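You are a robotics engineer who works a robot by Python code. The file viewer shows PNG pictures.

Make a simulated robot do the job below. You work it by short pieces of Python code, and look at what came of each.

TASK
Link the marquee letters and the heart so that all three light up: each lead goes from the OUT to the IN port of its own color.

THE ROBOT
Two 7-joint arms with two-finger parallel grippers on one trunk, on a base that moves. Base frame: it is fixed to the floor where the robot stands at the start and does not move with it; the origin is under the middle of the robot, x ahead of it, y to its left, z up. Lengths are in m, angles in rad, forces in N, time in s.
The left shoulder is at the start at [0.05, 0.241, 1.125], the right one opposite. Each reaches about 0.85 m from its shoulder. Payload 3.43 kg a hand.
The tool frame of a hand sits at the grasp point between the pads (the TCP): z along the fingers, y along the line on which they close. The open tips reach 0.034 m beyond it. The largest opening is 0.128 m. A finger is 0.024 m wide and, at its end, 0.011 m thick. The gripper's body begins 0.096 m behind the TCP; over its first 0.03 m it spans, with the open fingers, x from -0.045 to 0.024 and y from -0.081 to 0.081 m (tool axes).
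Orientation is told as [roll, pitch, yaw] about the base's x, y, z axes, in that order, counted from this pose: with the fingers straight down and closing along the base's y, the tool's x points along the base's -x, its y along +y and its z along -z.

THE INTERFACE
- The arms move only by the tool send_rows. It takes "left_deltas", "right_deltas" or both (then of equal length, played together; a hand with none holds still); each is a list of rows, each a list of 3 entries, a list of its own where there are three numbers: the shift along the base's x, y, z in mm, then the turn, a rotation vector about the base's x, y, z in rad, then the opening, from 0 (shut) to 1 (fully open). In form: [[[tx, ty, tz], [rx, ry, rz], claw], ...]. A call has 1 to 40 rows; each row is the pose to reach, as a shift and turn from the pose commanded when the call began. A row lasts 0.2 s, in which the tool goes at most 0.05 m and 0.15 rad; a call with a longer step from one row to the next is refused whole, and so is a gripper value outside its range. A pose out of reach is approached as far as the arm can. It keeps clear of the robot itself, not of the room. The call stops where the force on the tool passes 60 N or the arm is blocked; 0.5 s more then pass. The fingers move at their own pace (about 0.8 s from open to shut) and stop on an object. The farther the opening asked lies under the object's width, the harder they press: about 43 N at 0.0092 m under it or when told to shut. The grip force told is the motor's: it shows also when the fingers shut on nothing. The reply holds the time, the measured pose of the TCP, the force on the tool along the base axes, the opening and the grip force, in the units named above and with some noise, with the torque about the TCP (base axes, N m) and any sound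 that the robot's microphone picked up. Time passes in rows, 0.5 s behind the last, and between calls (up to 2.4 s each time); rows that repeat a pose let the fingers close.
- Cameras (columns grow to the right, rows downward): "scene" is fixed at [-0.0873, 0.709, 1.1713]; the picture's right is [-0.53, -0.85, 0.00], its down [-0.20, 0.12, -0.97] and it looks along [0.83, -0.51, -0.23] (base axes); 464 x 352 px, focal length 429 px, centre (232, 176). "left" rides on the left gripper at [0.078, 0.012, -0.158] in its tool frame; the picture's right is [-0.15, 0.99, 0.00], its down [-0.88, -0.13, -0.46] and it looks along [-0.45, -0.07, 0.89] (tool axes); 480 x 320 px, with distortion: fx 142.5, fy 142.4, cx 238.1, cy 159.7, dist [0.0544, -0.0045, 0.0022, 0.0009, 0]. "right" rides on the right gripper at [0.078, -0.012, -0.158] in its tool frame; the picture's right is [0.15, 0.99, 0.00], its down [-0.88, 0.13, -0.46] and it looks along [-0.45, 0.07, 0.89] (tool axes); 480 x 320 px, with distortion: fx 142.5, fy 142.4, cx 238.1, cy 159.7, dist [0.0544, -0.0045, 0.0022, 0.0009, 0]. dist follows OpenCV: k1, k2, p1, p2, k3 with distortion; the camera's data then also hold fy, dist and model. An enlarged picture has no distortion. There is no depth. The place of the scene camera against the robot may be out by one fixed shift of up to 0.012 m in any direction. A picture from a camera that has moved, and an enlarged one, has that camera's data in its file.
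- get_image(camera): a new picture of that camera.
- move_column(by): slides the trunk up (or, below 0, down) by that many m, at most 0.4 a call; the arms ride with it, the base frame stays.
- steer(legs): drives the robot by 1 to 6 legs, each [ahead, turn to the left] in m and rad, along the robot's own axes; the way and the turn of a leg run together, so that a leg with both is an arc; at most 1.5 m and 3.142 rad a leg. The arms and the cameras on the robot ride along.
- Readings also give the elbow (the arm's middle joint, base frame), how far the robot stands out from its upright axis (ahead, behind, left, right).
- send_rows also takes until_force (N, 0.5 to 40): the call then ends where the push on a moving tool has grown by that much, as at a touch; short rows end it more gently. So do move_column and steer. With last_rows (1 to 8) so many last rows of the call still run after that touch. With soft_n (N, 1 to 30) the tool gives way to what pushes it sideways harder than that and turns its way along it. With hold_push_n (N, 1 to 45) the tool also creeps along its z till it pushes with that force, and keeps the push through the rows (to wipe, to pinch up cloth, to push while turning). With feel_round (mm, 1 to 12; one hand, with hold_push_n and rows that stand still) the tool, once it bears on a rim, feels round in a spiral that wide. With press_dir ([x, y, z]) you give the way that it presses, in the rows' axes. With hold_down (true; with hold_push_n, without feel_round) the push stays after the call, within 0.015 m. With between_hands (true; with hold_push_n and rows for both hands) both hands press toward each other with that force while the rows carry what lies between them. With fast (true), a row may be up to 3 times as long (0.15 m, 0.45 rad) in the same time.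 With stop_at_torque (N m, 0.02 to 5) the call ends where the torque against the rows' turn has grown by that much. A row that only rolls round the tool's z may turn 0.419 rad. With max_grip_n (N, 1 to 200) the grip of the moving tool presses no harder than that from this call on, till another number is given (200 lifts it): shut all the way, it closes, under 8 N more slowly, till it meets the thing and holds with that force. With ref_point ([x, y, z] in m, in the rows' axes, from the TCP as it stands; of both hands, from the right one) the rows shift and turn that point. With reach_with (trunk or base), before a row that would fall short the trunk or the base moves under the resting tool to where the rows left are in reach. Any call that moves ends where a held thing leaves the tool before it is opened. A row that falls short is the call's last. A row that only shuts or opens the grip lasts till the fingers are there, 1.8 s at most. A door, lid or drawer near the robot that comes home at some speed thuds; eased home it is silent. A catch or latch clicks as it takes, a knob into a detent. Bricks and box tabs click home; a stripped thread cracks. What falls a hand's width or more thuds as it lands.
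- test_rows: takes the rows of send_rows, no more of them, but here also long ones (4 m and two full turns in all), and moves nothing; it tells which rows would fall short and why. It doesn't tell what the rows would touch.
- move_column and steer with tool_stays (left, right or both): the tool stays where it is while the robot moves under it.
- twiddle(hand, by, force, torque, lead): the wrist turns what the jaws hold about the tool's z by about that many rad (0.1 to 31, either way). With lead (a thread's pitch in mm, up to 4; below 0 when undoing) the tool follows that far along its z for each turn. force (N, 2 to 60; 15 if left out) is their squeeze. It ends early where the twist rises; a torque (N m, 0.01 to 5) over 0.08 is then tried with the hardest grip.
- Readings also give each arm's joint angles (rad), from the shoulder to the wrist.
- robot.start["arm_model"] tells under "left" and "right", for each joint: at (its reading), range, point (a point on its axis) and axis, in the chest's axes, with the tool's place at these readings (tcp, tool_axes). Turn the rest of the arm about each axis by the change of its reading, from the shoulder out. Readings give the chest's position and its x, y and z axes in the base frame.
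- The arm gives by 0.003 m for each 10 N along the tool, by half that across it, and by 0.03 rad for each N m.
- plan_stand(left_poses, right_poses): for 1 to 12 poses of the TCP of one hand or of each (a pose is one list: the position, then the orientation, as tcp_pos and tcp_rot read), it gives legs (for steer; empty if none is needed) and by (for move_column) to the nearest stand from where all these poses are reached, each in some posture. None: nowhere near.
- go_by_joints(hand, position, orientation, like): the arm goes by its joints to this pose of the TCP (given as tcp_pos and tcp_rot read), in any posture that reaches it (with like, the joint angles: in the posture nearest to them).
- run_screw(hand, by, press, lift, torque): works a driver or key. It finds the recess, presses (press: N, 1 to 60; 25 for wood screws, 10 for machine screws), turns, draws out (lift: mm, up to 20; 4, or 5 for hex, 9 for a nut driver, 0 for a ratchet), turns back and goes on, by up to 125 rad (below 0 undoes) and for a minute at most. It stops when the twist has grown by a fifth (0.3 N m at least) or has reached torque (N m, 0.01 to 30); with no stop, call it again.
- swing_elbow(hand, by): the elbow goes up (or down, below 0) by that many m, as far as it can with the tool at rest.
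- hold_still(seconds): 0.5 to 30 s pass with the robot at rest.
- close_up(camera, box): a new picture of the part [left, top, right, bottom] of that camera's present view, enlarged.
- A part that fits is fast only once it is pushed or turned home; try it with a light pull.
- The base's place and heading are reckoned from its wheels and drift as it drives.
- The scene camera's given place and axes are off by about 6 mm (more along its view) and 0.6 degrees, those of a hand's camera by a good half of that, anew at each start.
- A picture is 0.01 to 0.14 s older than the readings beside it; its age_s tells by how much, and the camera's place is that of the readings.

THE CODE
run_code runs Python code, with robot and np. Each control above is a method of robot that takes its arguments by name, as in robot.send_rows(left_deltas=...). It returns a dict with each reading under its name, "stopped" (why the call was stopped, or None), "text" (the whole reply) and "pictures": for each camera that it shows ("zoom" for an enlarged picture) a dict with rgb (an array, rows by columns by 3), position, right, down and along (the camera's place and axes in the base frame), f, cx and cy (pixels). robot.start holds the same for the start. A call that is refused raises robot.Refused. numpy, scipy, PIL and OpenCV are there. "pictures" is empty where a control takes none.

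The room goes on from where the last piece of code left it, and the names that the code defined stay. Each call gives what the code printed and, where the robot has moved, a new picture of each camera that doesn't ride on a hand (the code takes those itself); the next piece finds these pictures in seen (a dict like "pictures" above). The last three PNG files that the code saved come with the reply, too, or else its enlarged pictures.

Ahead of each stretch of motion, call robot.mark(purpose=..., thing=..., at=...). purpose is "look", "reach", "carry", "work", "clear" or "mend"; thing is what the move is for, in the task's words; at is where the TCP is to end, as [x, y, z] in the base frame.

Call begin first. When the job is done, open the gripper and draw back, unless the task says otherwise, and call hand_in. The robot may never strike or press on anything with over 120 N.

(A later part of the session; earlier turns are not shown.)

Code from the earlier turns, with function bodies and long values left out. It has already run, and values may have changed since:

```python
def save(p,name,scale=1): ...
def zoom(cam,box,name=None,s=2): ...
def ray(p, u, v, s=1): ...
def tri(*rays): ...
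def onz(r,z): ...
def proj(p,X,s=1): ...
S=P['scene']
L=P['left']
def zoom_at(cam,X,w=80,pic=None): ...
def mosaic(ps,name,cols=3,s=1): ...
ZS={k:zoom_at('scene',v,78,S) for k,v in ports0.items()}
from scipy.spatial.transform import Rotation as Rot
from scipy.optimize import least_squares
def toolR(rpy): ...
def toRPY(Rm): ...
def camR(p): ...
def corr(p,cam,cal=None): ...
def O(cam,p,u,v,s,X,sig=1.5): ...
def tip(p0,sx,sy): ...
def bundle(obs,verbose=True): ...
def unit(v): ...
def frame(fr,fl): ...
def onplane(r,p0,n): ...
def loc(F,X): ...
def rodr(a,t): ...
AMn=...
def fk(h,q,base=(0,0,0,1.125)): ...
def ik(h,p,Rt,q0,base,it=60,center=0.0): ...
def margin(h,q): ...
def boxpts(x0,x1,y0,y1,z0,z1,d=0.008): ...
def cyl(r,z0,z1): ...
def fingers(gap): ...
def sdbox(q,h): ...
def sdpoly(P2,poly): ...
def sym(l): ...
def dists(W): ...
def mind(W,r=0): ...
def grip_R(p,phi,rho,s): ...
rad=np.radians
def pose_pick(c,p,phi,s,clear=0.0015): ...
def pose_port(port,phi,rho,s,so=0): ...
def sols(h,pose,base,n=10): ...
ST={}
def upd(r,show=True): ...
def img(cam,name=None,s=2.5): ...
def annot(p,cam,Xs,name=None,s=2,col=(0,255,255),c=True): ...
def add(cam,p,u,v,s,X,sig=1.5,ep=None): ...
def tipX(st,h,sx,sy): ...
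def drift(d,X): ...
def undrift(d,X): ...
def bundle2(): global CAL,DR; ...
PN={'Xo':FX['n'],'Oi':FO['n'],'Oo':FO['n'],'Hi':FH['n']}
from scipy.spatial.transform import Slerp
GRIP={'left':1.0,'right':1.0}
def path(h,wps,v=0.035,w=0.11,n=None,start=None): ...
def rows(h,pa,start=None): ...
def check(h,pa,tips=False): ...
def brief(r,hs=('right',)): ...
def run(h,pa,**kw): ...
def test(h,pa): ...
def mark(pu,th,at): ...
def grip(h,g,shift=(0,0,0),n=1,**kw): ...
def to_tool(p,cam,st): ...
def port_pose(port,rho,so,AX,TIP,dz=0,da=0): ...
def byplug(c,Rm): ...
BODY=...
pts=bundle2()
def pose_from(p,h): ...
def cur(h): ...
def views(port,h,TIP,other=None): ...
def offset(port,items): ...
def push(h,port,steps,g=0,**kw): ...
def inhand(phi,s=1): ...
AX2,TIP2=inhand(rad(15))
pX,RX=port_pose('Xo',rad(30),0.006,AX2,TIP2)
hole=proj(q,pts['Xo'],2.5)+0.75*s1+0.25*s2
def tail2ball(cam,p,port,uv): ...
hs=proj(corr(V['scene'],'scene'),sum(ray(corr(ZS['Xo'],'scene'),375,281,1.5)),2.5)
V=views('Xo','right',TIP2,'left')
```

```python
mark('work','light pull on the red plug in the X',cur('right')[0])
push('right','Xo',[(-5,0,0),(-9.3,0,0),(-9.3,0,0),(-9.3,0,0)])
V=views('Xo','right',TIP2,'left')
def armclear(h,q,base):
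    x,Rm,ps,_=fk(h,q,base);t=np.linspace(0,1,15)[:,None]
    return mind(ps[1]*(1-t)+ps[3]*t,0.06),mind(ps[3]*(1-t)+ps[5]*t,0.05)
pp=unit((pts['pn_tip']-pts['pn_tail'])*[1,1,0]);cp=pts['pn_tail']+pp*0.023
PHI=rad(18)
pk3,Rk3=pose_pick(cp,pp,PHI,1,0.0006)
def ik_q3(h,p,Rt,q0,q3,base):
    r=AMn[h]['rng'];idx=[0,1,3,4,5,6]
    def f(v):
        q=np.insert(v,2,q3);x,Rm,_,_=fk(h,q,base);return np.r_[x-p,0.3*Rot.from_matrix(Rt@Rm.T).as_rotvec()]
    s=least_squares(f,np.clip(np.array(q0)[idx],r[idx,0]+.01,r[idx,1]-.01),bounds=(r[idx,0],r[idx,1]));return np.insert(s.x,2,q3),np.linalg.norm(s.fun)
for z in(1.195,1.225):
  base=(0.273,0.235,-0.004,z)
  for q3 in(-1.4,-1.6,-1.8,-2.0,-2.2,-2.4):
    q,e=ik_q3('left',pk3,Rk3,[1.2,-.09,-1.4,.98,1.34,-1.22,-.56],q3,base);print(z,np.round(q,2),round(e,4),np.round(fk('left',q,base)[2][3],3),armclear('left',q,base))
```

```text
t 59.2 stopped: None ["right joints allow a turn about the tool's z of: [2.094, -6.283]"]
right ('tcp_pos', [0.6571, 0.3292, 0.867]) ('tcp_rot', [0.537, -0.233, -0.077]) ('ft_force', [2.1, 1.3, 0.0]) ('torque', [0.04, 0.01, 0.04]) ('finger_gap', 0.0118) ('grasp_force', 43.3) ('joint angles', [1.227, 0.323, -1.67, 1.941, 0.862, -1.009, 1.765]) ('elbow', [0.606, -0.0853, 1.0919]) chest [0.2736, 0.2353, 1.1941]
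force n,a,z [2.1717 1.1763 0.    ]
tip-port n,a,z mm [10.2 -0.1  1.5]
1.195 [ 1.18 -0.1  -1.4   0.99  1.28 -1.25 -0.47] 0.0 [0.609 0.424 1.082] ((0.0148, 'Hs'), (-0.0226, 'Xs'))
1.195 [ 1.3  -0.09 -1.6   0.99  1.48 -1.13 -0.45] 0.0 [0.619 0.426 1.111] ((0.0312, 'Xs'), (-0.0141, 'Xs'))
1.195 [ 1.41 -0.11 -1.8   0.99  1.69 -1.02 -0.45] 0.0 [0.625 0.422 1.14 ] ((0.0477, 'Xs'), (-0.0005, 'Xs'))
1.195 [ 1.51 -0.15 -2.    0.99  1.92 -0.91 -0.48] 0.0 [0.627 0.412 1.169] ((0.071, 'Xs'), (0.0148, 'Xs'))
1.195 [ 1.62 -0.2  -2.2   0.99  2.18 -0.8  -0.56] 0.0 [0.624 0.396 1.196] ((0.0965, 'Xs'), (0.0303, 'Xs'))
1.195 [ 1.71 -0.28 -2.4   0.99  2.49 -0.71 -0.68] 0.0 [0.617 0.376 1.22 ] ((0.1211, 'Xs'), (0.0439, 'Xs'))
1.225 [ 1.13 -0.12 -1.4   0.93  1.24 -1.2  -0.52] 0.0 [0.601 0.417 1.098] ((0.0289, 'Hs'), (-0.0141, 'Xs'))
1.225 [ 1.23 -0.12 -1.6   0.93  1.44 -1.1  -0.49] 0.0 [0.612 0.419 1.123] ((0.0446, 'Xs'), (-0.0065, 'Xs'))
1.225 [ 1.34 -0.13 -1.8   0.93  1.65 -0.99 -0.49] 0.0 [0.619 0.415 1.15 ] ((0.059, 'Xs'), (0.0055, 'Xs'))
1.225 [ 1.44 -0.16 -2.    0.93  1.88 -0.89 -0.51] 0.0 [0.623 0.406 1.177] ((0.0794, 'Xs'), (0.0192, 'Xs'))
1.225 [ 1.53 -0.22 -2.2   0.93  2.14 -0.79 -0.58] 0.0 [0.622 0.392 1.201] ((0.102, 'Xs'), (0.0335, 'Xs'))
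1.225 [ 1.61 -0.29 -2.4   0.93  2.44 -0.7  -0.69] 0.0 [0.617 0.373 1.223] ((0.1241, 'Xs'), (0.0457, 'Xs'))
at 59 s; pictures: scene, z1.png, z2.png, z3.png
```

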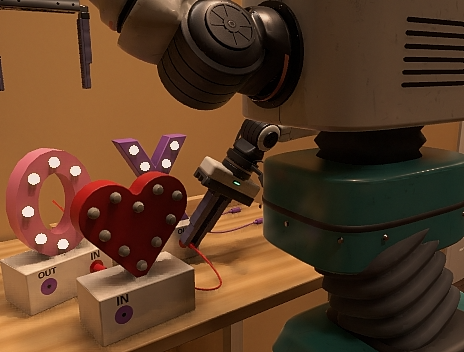

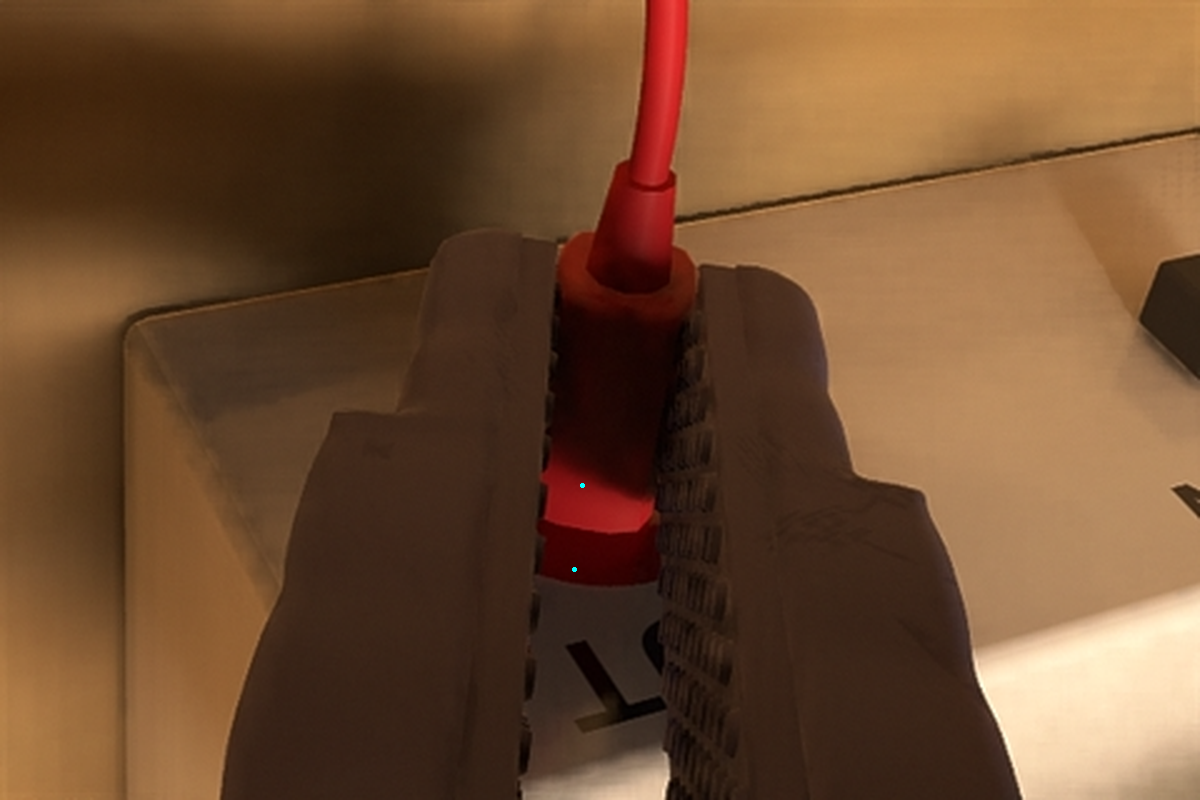

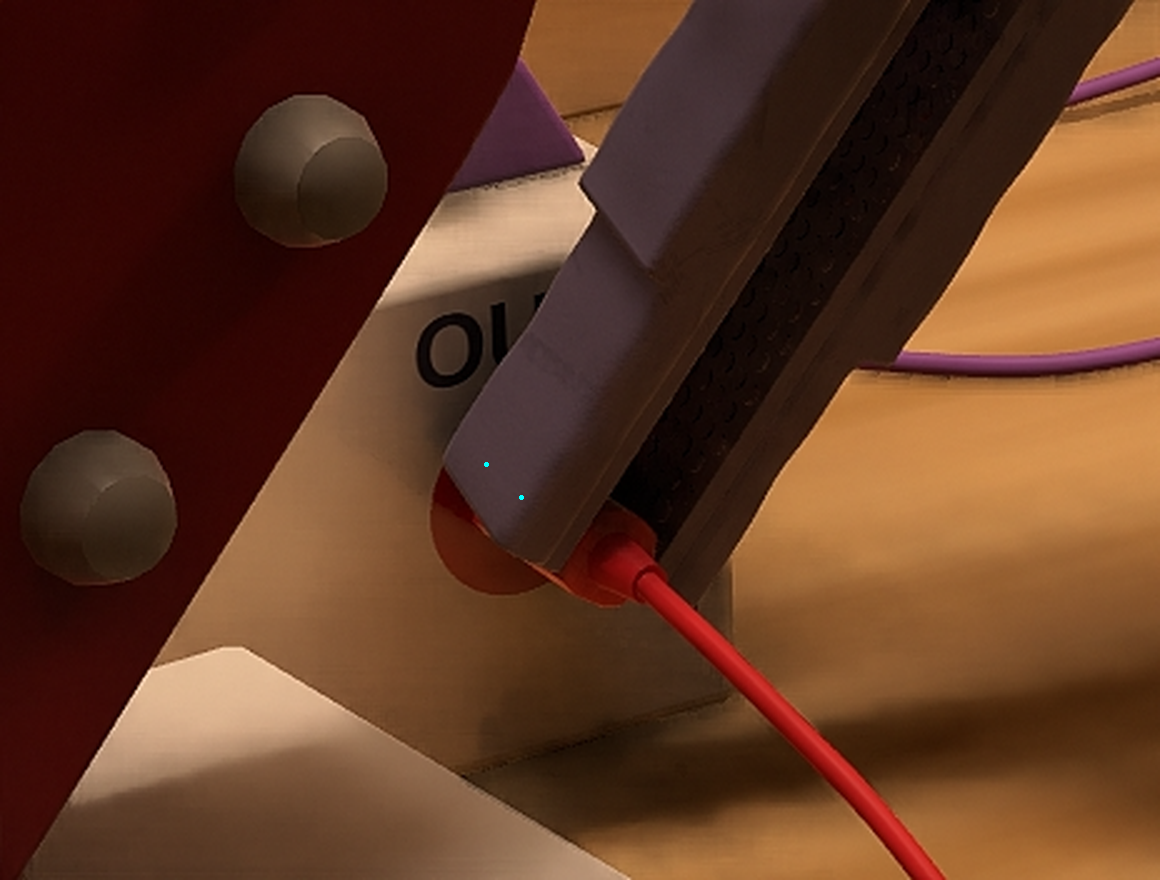

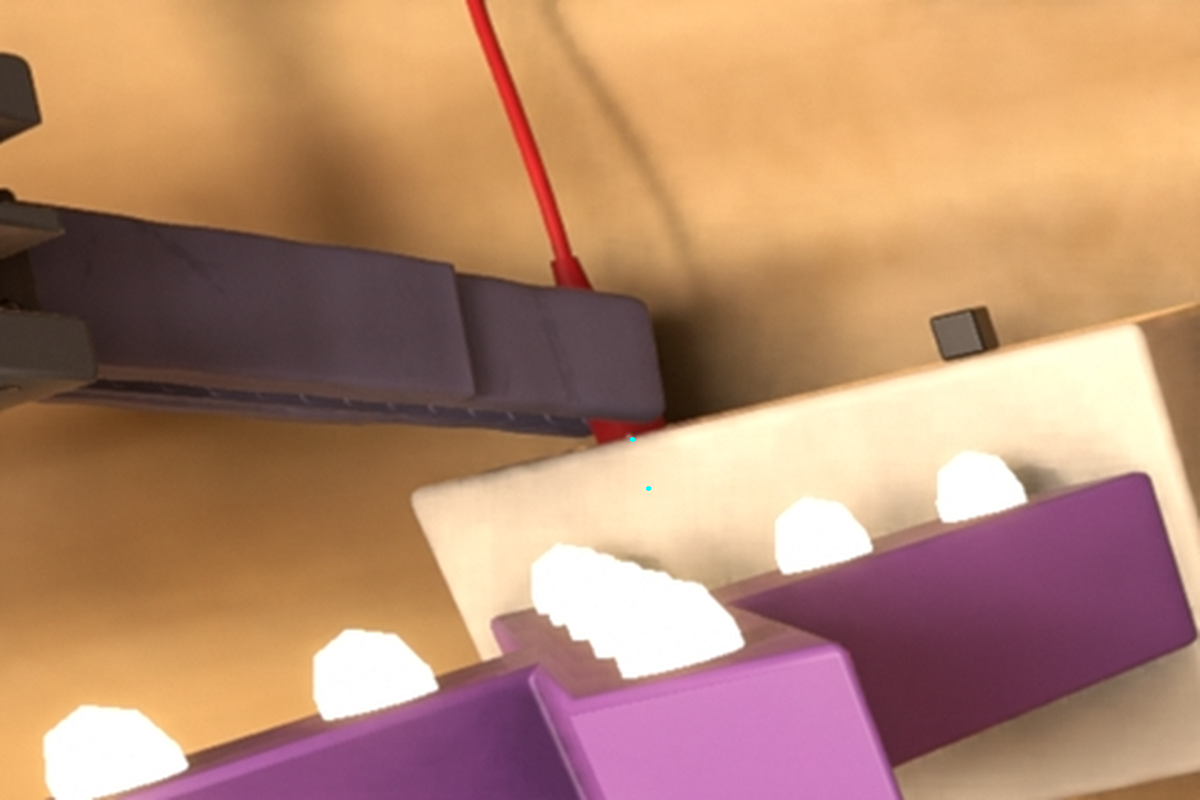

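```python
p0,Rc=cur('right');sl=Slerp([0,1],Rot.from_matrix([Rc,Rk3]));GRIP['right']=0.2
wp=[(p0-Rc[:,2]*0.028,Rc,.22),([.65,.22,.91],sl(.25).as_matrix(),.29),(pk3+[-.012,0.005,0.06],sl(.9).as_matrix(),.29),(pk3+[0,0,0.03],Rk3,.29)]
pa=path('right',wp,v=0.03);c=check('right',pa);tr=robot.test_rows(right_deltas=rows('right',pa))['text'];print(tr)
print('scene cam foot in first left pic',proj(L,[-.087,.709,0],2.5))
assert min(c)[0]>0.015 and tr.startswith('every')
mark('clear','red plug in the X',wp[0][0])
grip('right',0.2,(0.8,0.3,0),2)
assert ST['right_finger_gap']>0.02
mark('reach','purple lead plug',pk3)
run('right',path('right',wp,v=0.03))
def pickviews(h,c,p,scene=True):
    F1=zoom_at(h,c+p*0.012,80);annot(F1,h,[c-p*.023,c+p*.023],'z1.png',2.5)
    F2=zoom_at('scene',c+[0,0,0.02],78,S);p0,Rc=cur(h)
    annot(F2,'scene',[c-p*.023,c+p*.023]+[p0+Rc@[a*.0118,b*(ST[h+'_finger_gap']/2+.0009),.034] for a in(1,-1) for b in(1,-1)],'z2.png',2.5);print(p0);return F1,F2
F1,F2=pickviews('right',cp,pp);print(pk3)
```

```text
right rows 19 min clearance (0.018, 'Xb') at row 0 end (0.0557, 'Xs')
every row is in reach
scene cam foot in first left pic [717.0429 -37.9126]
t 60.0 stopped: None ["right joints allow a turn about the tool's z of: [2.094, -6.283]"]
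right ('tcp_pos', [0.656, 0.3276, 0.8678]) ('tcp_rot', [0.537, -0.233, -0.077]) ('ft_force', [0.0, 0.7, -0.4]) ('torque', [-0.02, -0.01, -0.01]) ('finger_gap', 0.0255) ('grasp_force', 0.1) ('joint angles', [1.225, 0.323, -1.67, 1.944, 0.859, -1.011, 1.768]) ('elbow', [0.606, -0.0853, 1.0919]) chest [0.2733, 0.2351, 1.1941]
t 64.0 stopped: None ["right joints allow a turn about the tool's z of: [0.524, -5.585]"]
right ('tcp_pos', [0.77, 0.0975, 0.8669]) ('tcp_rot', [-0.003, -0.312, -1.524]) ('ft_force', [-0.8, 0.7, 0.4]) ('torque', [0.01, -0.02, -0.01]) ('finger_gap', 0.0358) ('grasp_force', 0.0) ('joint angles', [1.319, 0.321, -1.541, 1.415, 1.189, -1.756, 2.613]) ('elbow', [0.6121, -0.088, 1.122]) chest [0.2733, 0.2352, 1.1943]
[0.7681 0.0964 0.8664]
[0.7707 0.0961 0.8369]
at 64 s; pictures: scene, z1.png, z2.png
```

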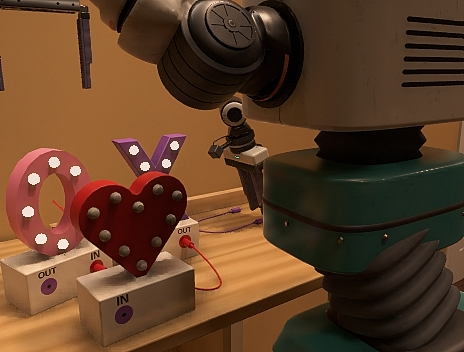

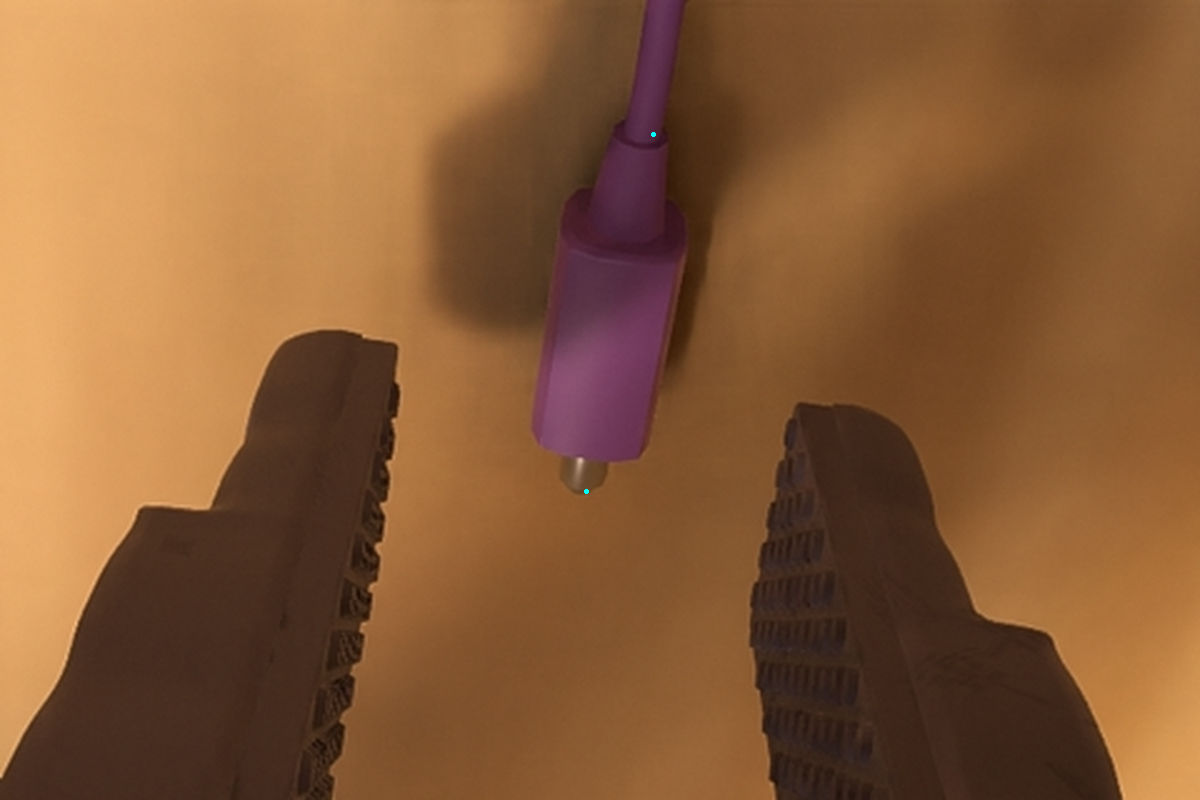

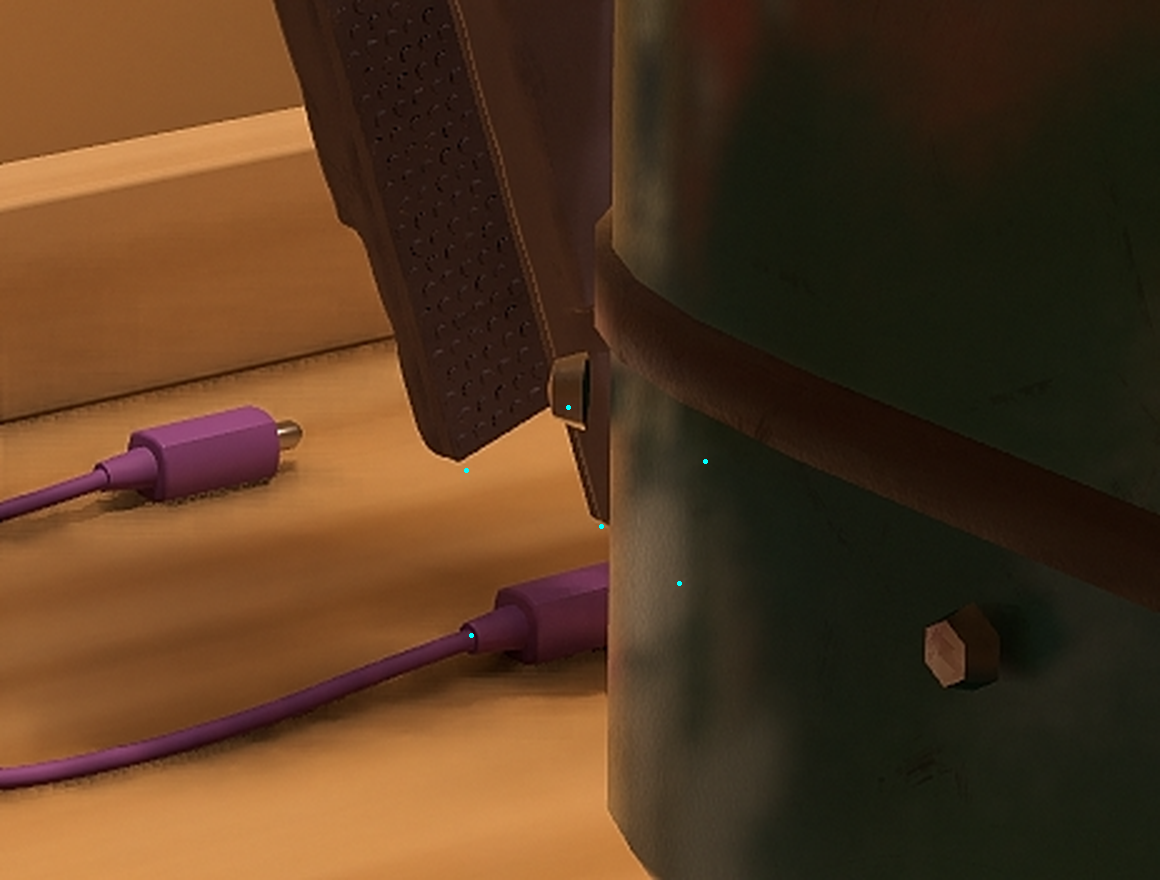

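```python
r=run('right',path('right',[(pk3+[-0.001,-0.0003,-0.0008],Rk3,0.29)],v=0.008),until_force=5)
grip('right',0,(0,0,0),3)
stI=dict(ST);C5=zoom('right',[198,116,278,169],'z1.png',2.5)
AX3,TIP3=inhand(PHI)
pH,RH=port_pose('Hi',rad(42),0.006,AX3,TIP3)
p0,Rc=cur('right');sl=Slerp([0,1],Rot.from_matrix([Rc,RH]))
wp=[(p0+[0.003,0.005,.06],Rc,0),([.81,.11,1.03],sl(.3).as_matrix(),0),([.82,.10,1.19],sl(.8).as_matrix(),0),([.76,.09,1.265],RH,0)]
pa=path('right',wp,v=0.028);check('right',pa);test('right',pa)
base2=(0.08,0.42,0,1.195);q=np.array([1.8,.4,-1.3,1.5,1,-1,1.5])
for c in([.5,.3,1.24],[.43,.5,1.24],[.47,.68,1.24],[.62,.71,1.20],[.45,.63,1.07],[.44,.56,.92],[.452,.538,.839]):
    q,e=ik('right',byplug(c,RH),RH,q,base2,center=.1);print(c,np.round(q,2),round(e,4),np.round(fk('right',q,base2)[2][[3,5]],2).tolist(),mind(BODY@RH.T+byplug(c,RH)))
ql=np.array(ST['left_joint angles'])
for n,pose in[('pick',pose_pick([.56,.70],[np.cos(.6),np.sin(.6),0],PHI,1))]+[('Oo%d'%r_,port_pose('Oo',rad(r_),0.006,AX3,TIP3)) for r_ in(-40,-50,-60)]:
    ql,e=ik('left',*pose,ql,base2,center=.1);print(n,np.round(ql,2),round(e,4),np.round(fk('left',ql,base2)[2][[3,5]],2).tolist(),mind(BODY@pose[1].T+pose[0]))
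```

```text
t 65.7 stopped: None ["right joints allow a turn about the tool's z of: [0.524, -5.585]"]
right ('tcp_pos', [0.7719, 0.0972, 0.8362]) ('tcp_rot', [0.008, -0.317, -1.524]) ('ft_force', [-0.4, 0.0, 0.4]) ('torque', [0.03, 0.01, 0.04]) ('finger_gap', 0.0358) ('grasp_force', 0.0) ('joint angles', [1.272, 0.307, -1.566, 1.379, 1.138, -1.705, 2.608]) ('elbow', [0.6101, -0.0837, 1.106]) chest [0.2733, 0.2352, 1.1943]
t 66.9 stopped: None ["right joints allow a turn about the tool's z of: [0.524, -5.585]"]
right ('tcp_pos', [0.7718, 0.0972, 0.8361]) ('tcp_rot', [0.008, -0.317, -1.524]) ('ft_force', [0.1, 0.4, -0.2]) ('torque', [0.0, -0.01, 0.0]) ('finger_gap', 0.0114) ('grasp_force', 43.2) ('joint angles', [1.272, 0.307, -1.566, 1.379, 1.138, -1.705, 2.608]) ('elbow', [0.6101, -0.0837, 1.106]) chest [0.2733, 0.2351, 1.1943]
right rows 21 min clearance (0.0475, 'T') at row 0 end (0.3111, 'Xs')
every row is in reach
[0.5, 0.3, 1.24] [ 1.71  0.98 -0.92  1.88  2.08 -1.48  1.1 ] 0.0 [[0.31, -0.07, 1.23], [0.44, 0.12, 1.43]] (0.3435, 'Xs')
[0.43, 0.5, 1.24] [ 1.89  0.47 -1.07  2.    1.8  -1.29  1.7 ] 0.0 [[0.4, 0.05, 1.29], [0.37, 0.32, 1.43]] (0.2858, 'Hs')
[0.47, 0.68, 1.24] [ 1.94 -0.08 -1.19  1.43  1.61 -1.21  1.64] 0.0 [[0.41, 0.22, 1.31], [0.41, 0.5, 1.43]] (0.2619, 'Hs')
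[0.62, 0.71, 1.2] [ 1.81 -0.35 -1.1   0.69  1.56 -1.21  1.05] 0.0 [[0.41, 0.3, 1.27], [0.56, 0.53, 1.39]] (0.1991, 'Os')
[0.45, 0.63, 1.07] [ 1.52  0.11 -1.32  1.93  1.18 -1.15  1.85] 0.0 [[0.44, 0.16, 1.18], [0.39, 0.45, 1.26]] (0.1053, 'Hs')
[0.44, 0.56, 0.92] [ 1.02  0.36 -1.36  2.13  0.8  -1.1   1.68] 0.0 [[0.38, 0.09, 1.04], [0.38, 0.38, 1.11]] (0.0455, 'Hs')
[0.452, 0.538, 0.839] [ 0.72  0.42 -1.28  2.02  0.7  -1.    1.42] 0.0 [[0.33, 0.07, 0.98], [0.39, 0.36, 1.03]] (0.0364, 'Hs')
pick [-1.12  2.54  0.54  1.91  1.27 -0.81  2.01] 0.0254 [[0.37, 0.83, 1.29], [0.5, 0.66, 1.08]] (0.0112, 'Hs')
Oo-40 [-1.12  2.23  0.54  1.96  0.29 -0.15  2.56] 0.0672 [[0.32, 0.9, 1.27], [0.47, 0.73, 1.07]] (0.0191, 'Hs')
Oo-50 [-1.12  2.    0.69  2.01 -0.31 -0.07  2.97] 0.2039 [[0.26, 0.94, 1.24], [0.46, 0.76, 1.1]] (0.0414, 'Hs')
Oo-60 [-1.12  1.81  0.94  2.11 -0.85 -0.13  2.97] 0.2012 [[0.22, 0.96, 1.22], [0.44, 0.77, 1.16]] (0.0392, 'T')
at 67 s; pictures: scene, z1.png
```

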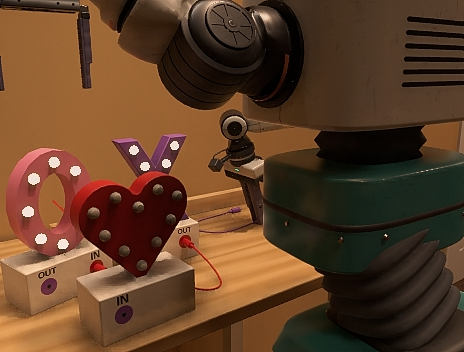

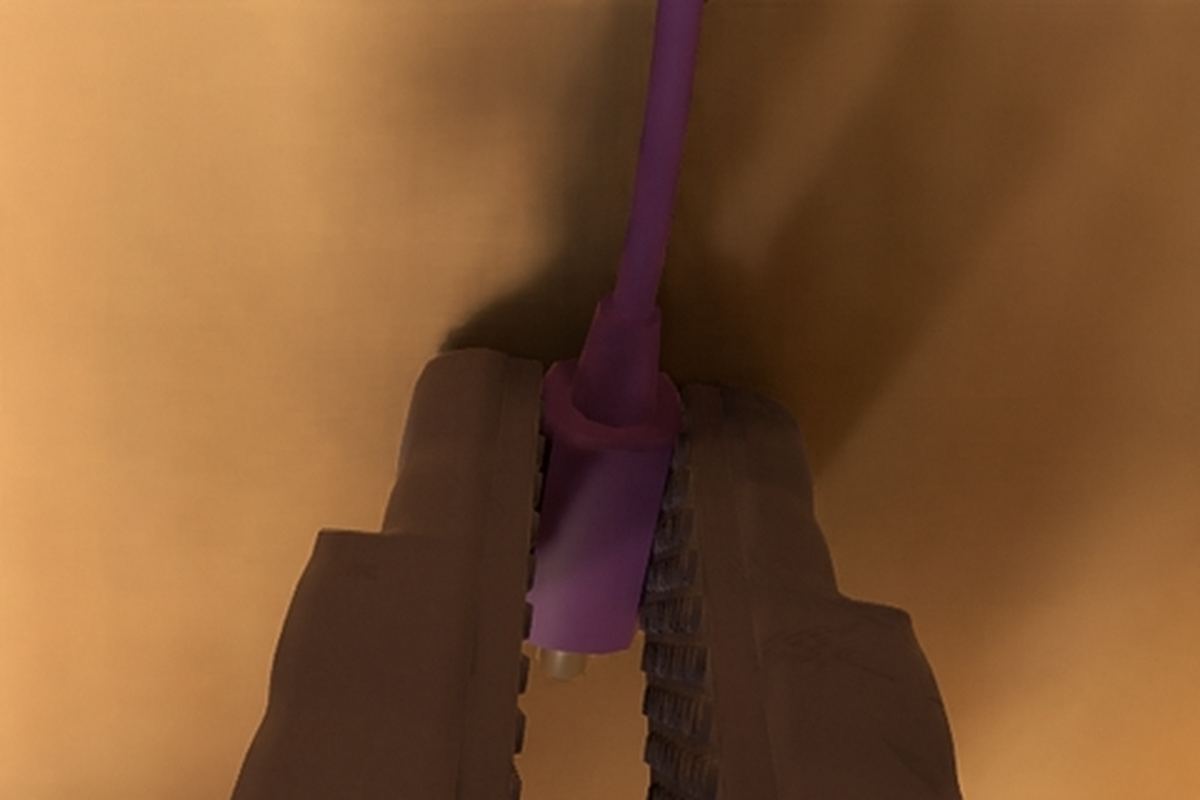

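```python
mark('carry','purple lead',pa[-1][0])
run('right',pa)
H1=zoom('scene',[130,50,370,252],'z1.png',2);H2=img('left','z2.png',2.5)
```

```text
t 71.5 stopped: None ["right joints allow a turn about the tool's z of: [2.094, -4.014]"]
right ('tcp_pos', [0.7611, 0.09, 1.2638]) ('tcp_rot', [0.76, -0.228, -0.084]) ('ft_force', [-0.3, 0.3, -1.0]) ('torque', [0.03, 0.0, -0.02]) ('finger_gap', 0.0114) ('grasp_force', 42.8) ('joint angles', [1.627, 0.778, -0.84, 1.581, 1.923, -1.597, 0.953]) ('elbow', [0.5503, -0.217, 1.2223]) chest [0.2733, 0.2351, 1.1937]
at 72 s; pictures: scene, z1.png, z2.png
```

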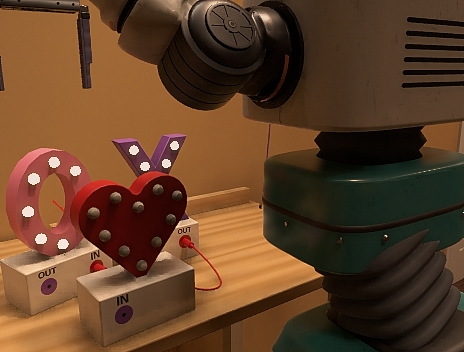

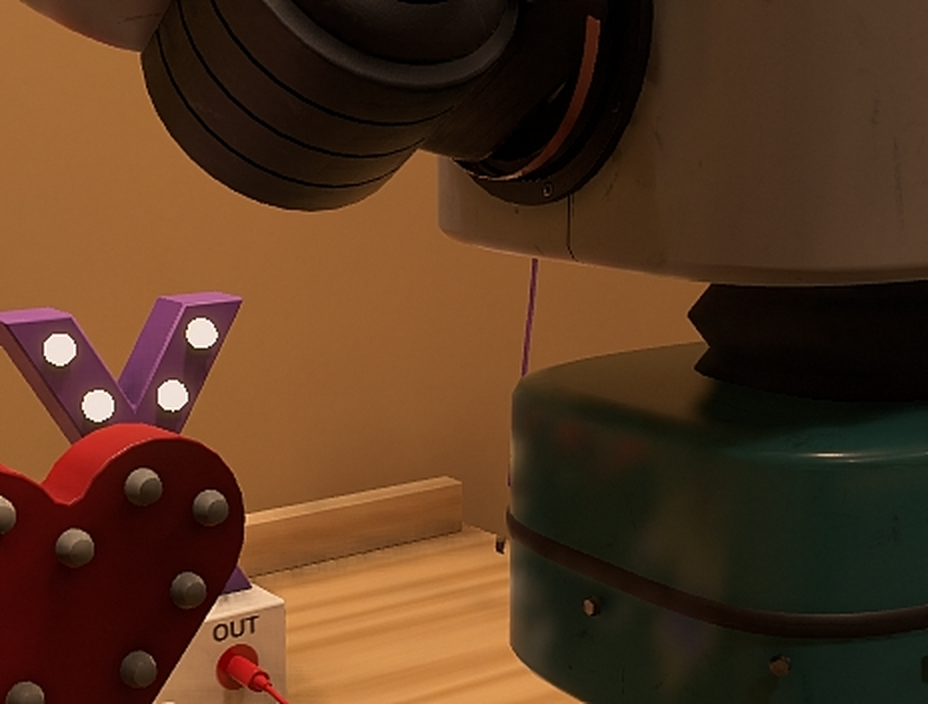

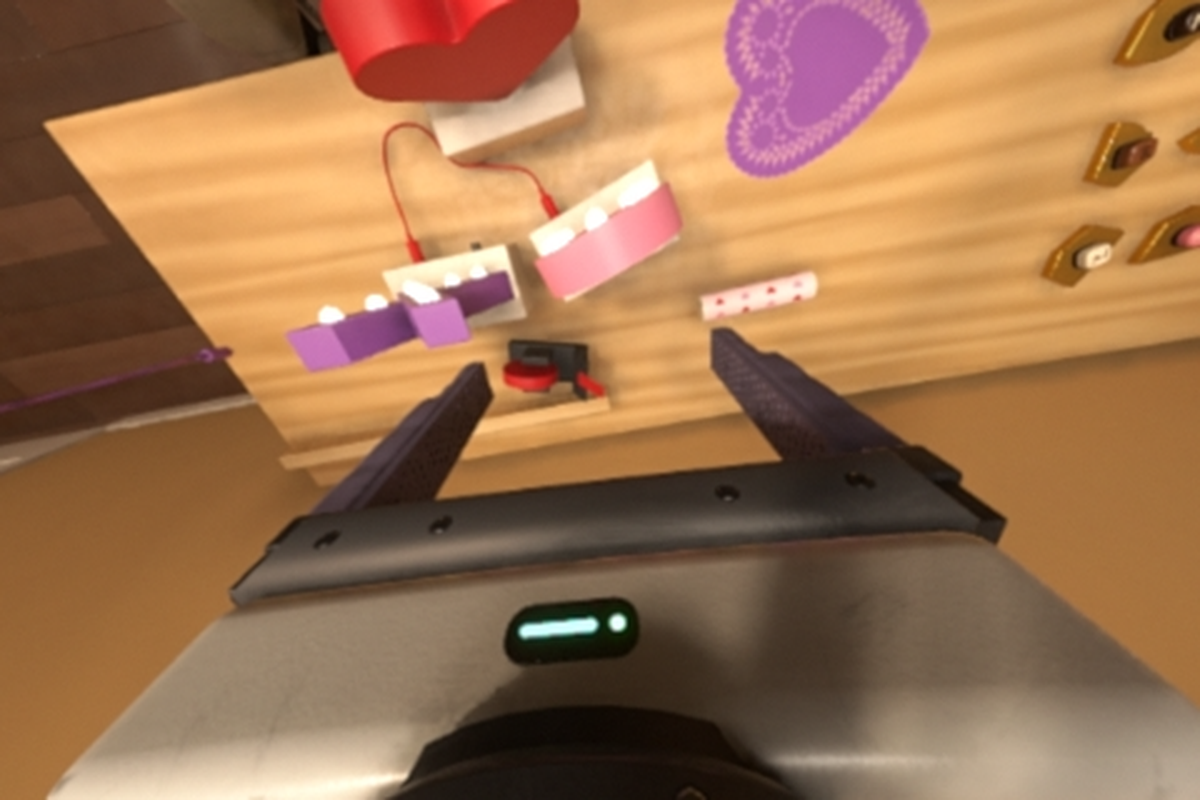

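```python
H3=zoom('left',[20,115,100,168],'z1.png',2.5)
H4=zoom('scene',[225,150,303,209],'z2.png',2)
img('right','z3.png',2);
```

```text
at 75 s; pictures: z1.png, z2.png, z3.png
```

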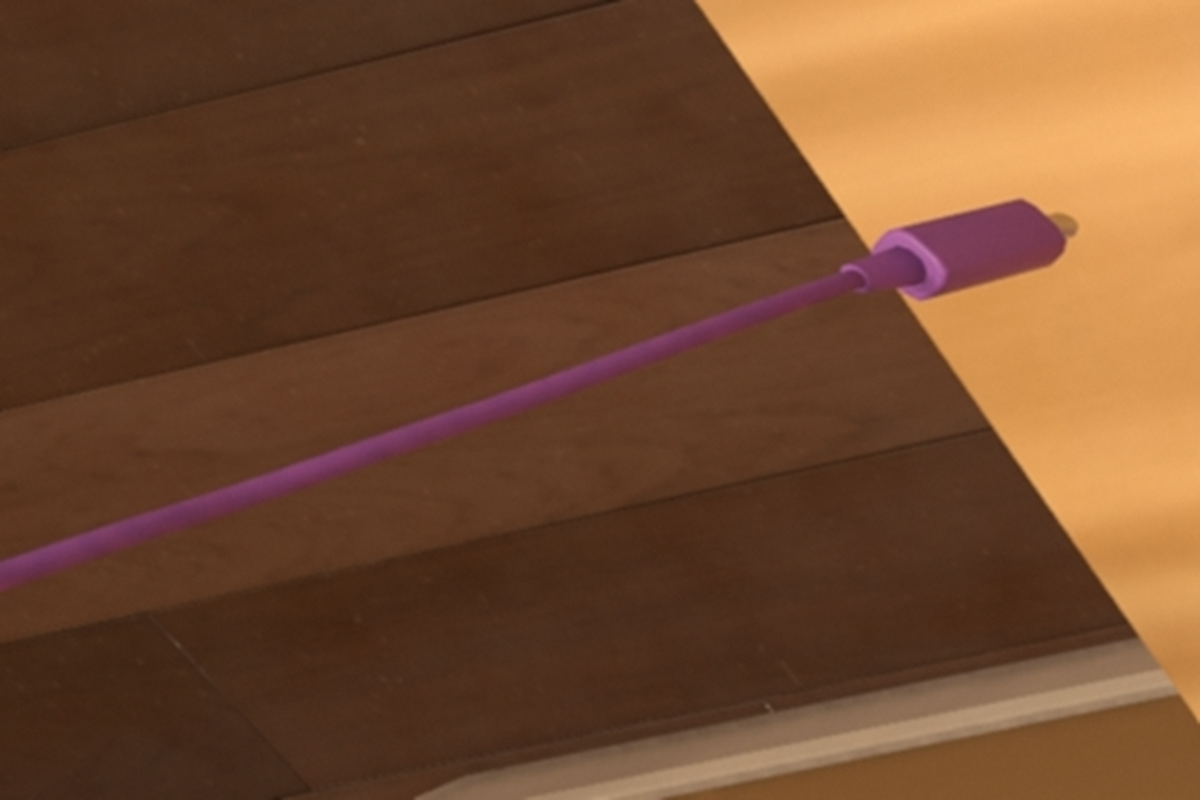

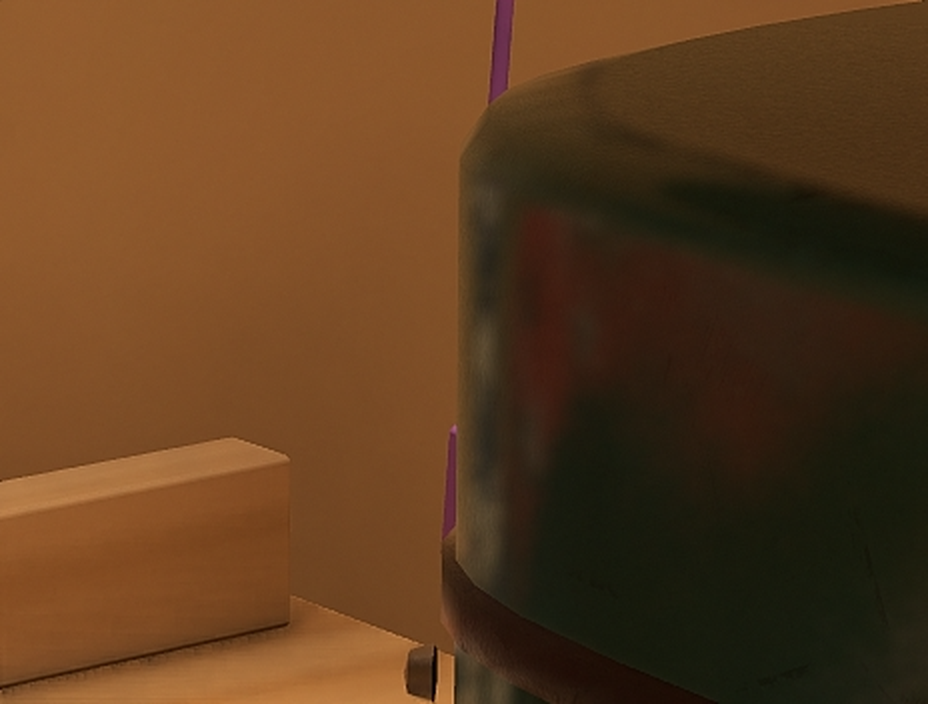

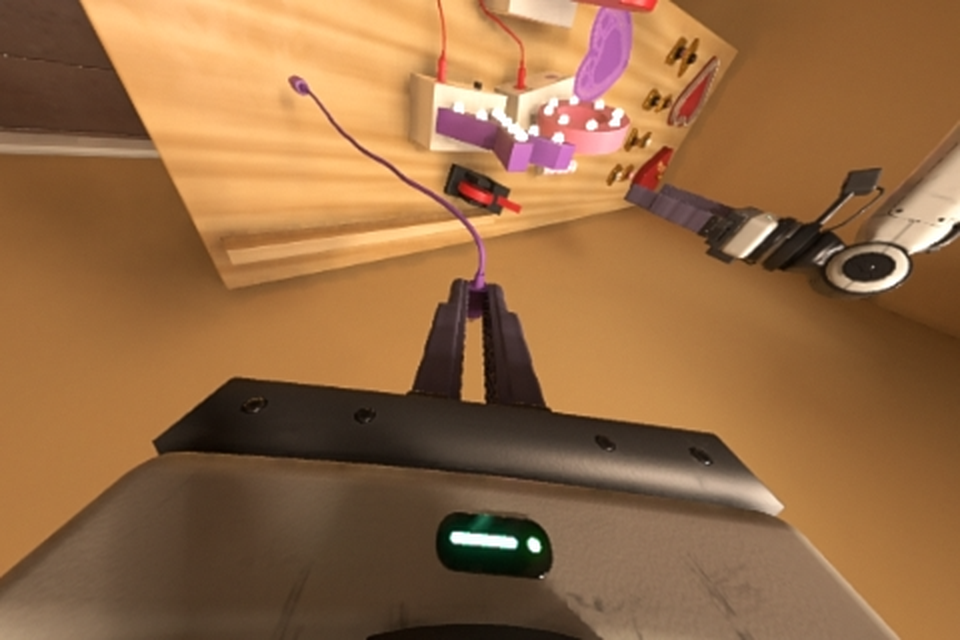

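```python
Rr=img('right');hp=tri(ray(corr(H3,'left'),965,247,2.5),ray(corr(Rr,'right'),297,85,2));p0,Rc=cur('right');print(hp,hp[0]-(p0+Rc@[0,0,.032]))
mark('carry','purple lead',[0.57,0.285,1.265])
r=upd(robot.steer(legs=[[-0.095,-0.95],[-0.19,0],[0,0.95]]),False);brief(r,('left','right'));print(r['robot x, y, heading'])
stJ=dict(ST)
L4=img('left','z1.png',2.5);R4=img('right','z2.png',2.5)
```

```text
(array([0.7149, 0.1088, 0.9017]), array([0.0013, 0.0013])) [-0.0535 -0.0017 -0.3382]
t 82.1 stopped: None []
left ('tcp_pos', [0.5431, 0.7693, 1.186]) ('tcp_rot', [-0.001, 0.001, 0.002]) ('ft_force', [0.9, -0.1, -0.2]) ('torque', [0.0, 0.03, -0.01]) ('finger_gap', 0.1279) ('grasp_force', 0.1) ('joint angles', [-0.541, 2.365, 0.737, 1.473, 2.225, -1.653, 0.424]) ('elbow', [0.2648, 0.8755, 1.3866]) chest [0.0819, 0.4291, 1.1952]
right ('tcp_pos', [0.5702, 0.287, 1.2646]) ('tcp_rot', [0.756, -0.235, -0.081]) ('ft_force', [-0.1, 0.1, -1.4]) ('torque', [0.0, -0.02, -0.01]) ('finger_gap', 0.0114) ('grasp_force', 43.4) ('joint angles', [1.628, 0.778, -0.84, 1.587, 1.92, -1.599, 0.955]) ('elbow', [0.3609, -0.0184, 1.2205]) chest [0.0819, 0.4291, 1.1952]
[0.0814, 0.4276, -0.002]
at 83 s; pictures: scene, z1.png, z2.png
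```

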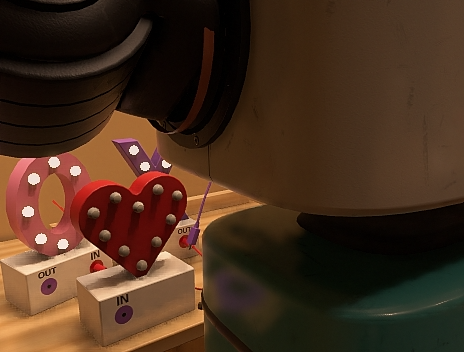

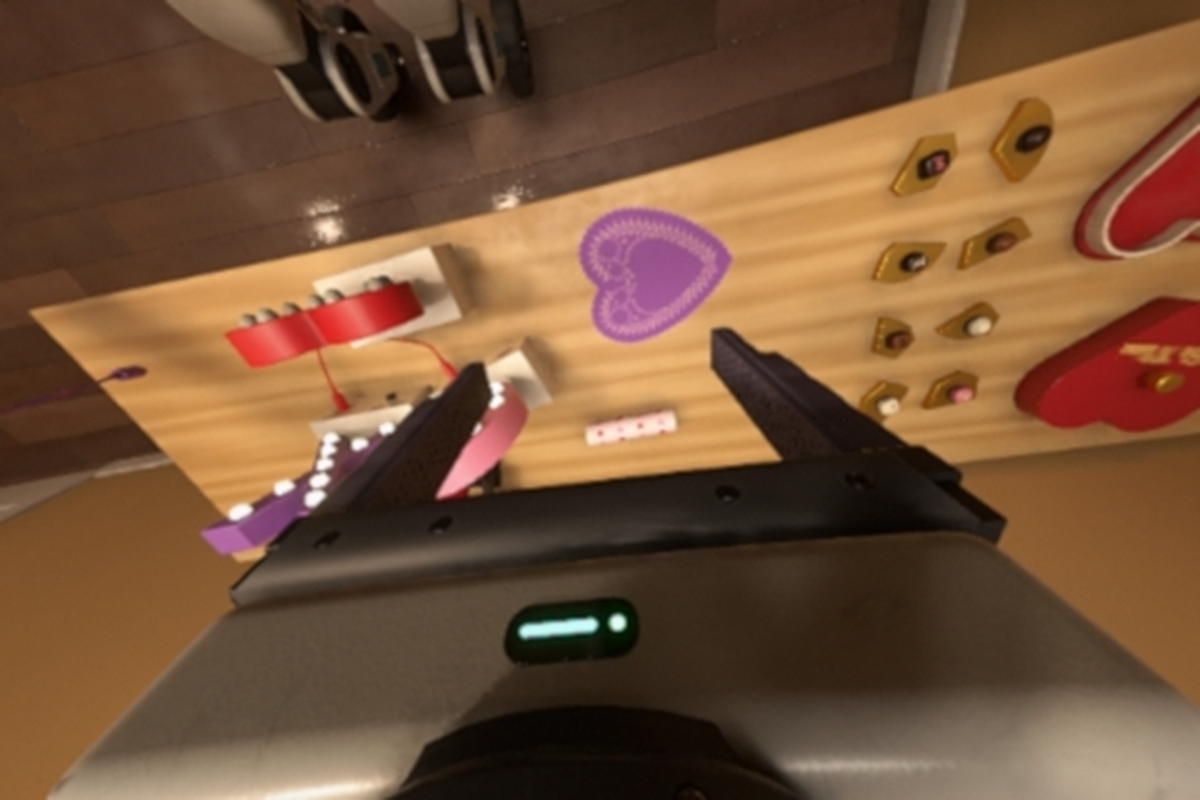

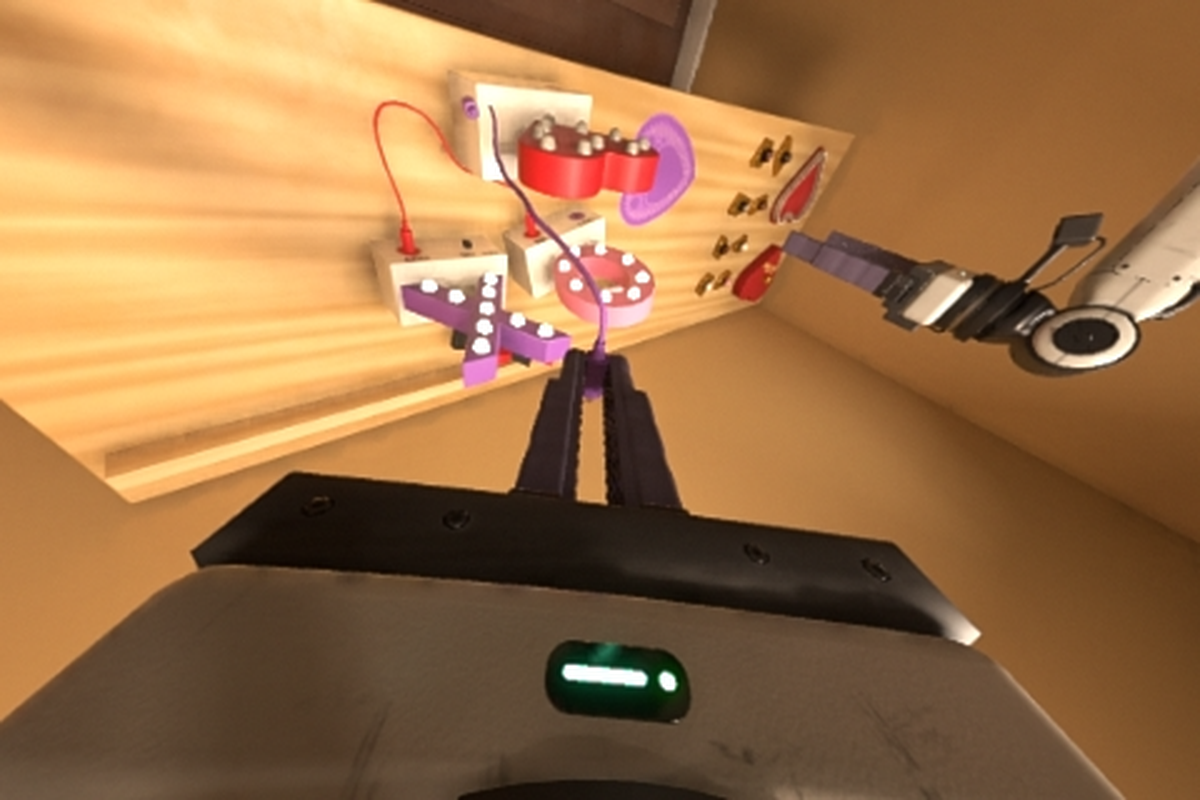

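```python
J1=zoom('left',[112,85,244,173]);annot(J1,'left',pts.values(),'z1.png',3)
J2=zoom('right',[135,22,270,112]);annot(J2,'right',pts.values(),'z2.png',3)
J3=zoom('left',[220,75,320,142],'z3.png',2)
```

```text
at 86 s; pictures: z1.png, z2.png, z3.png
```

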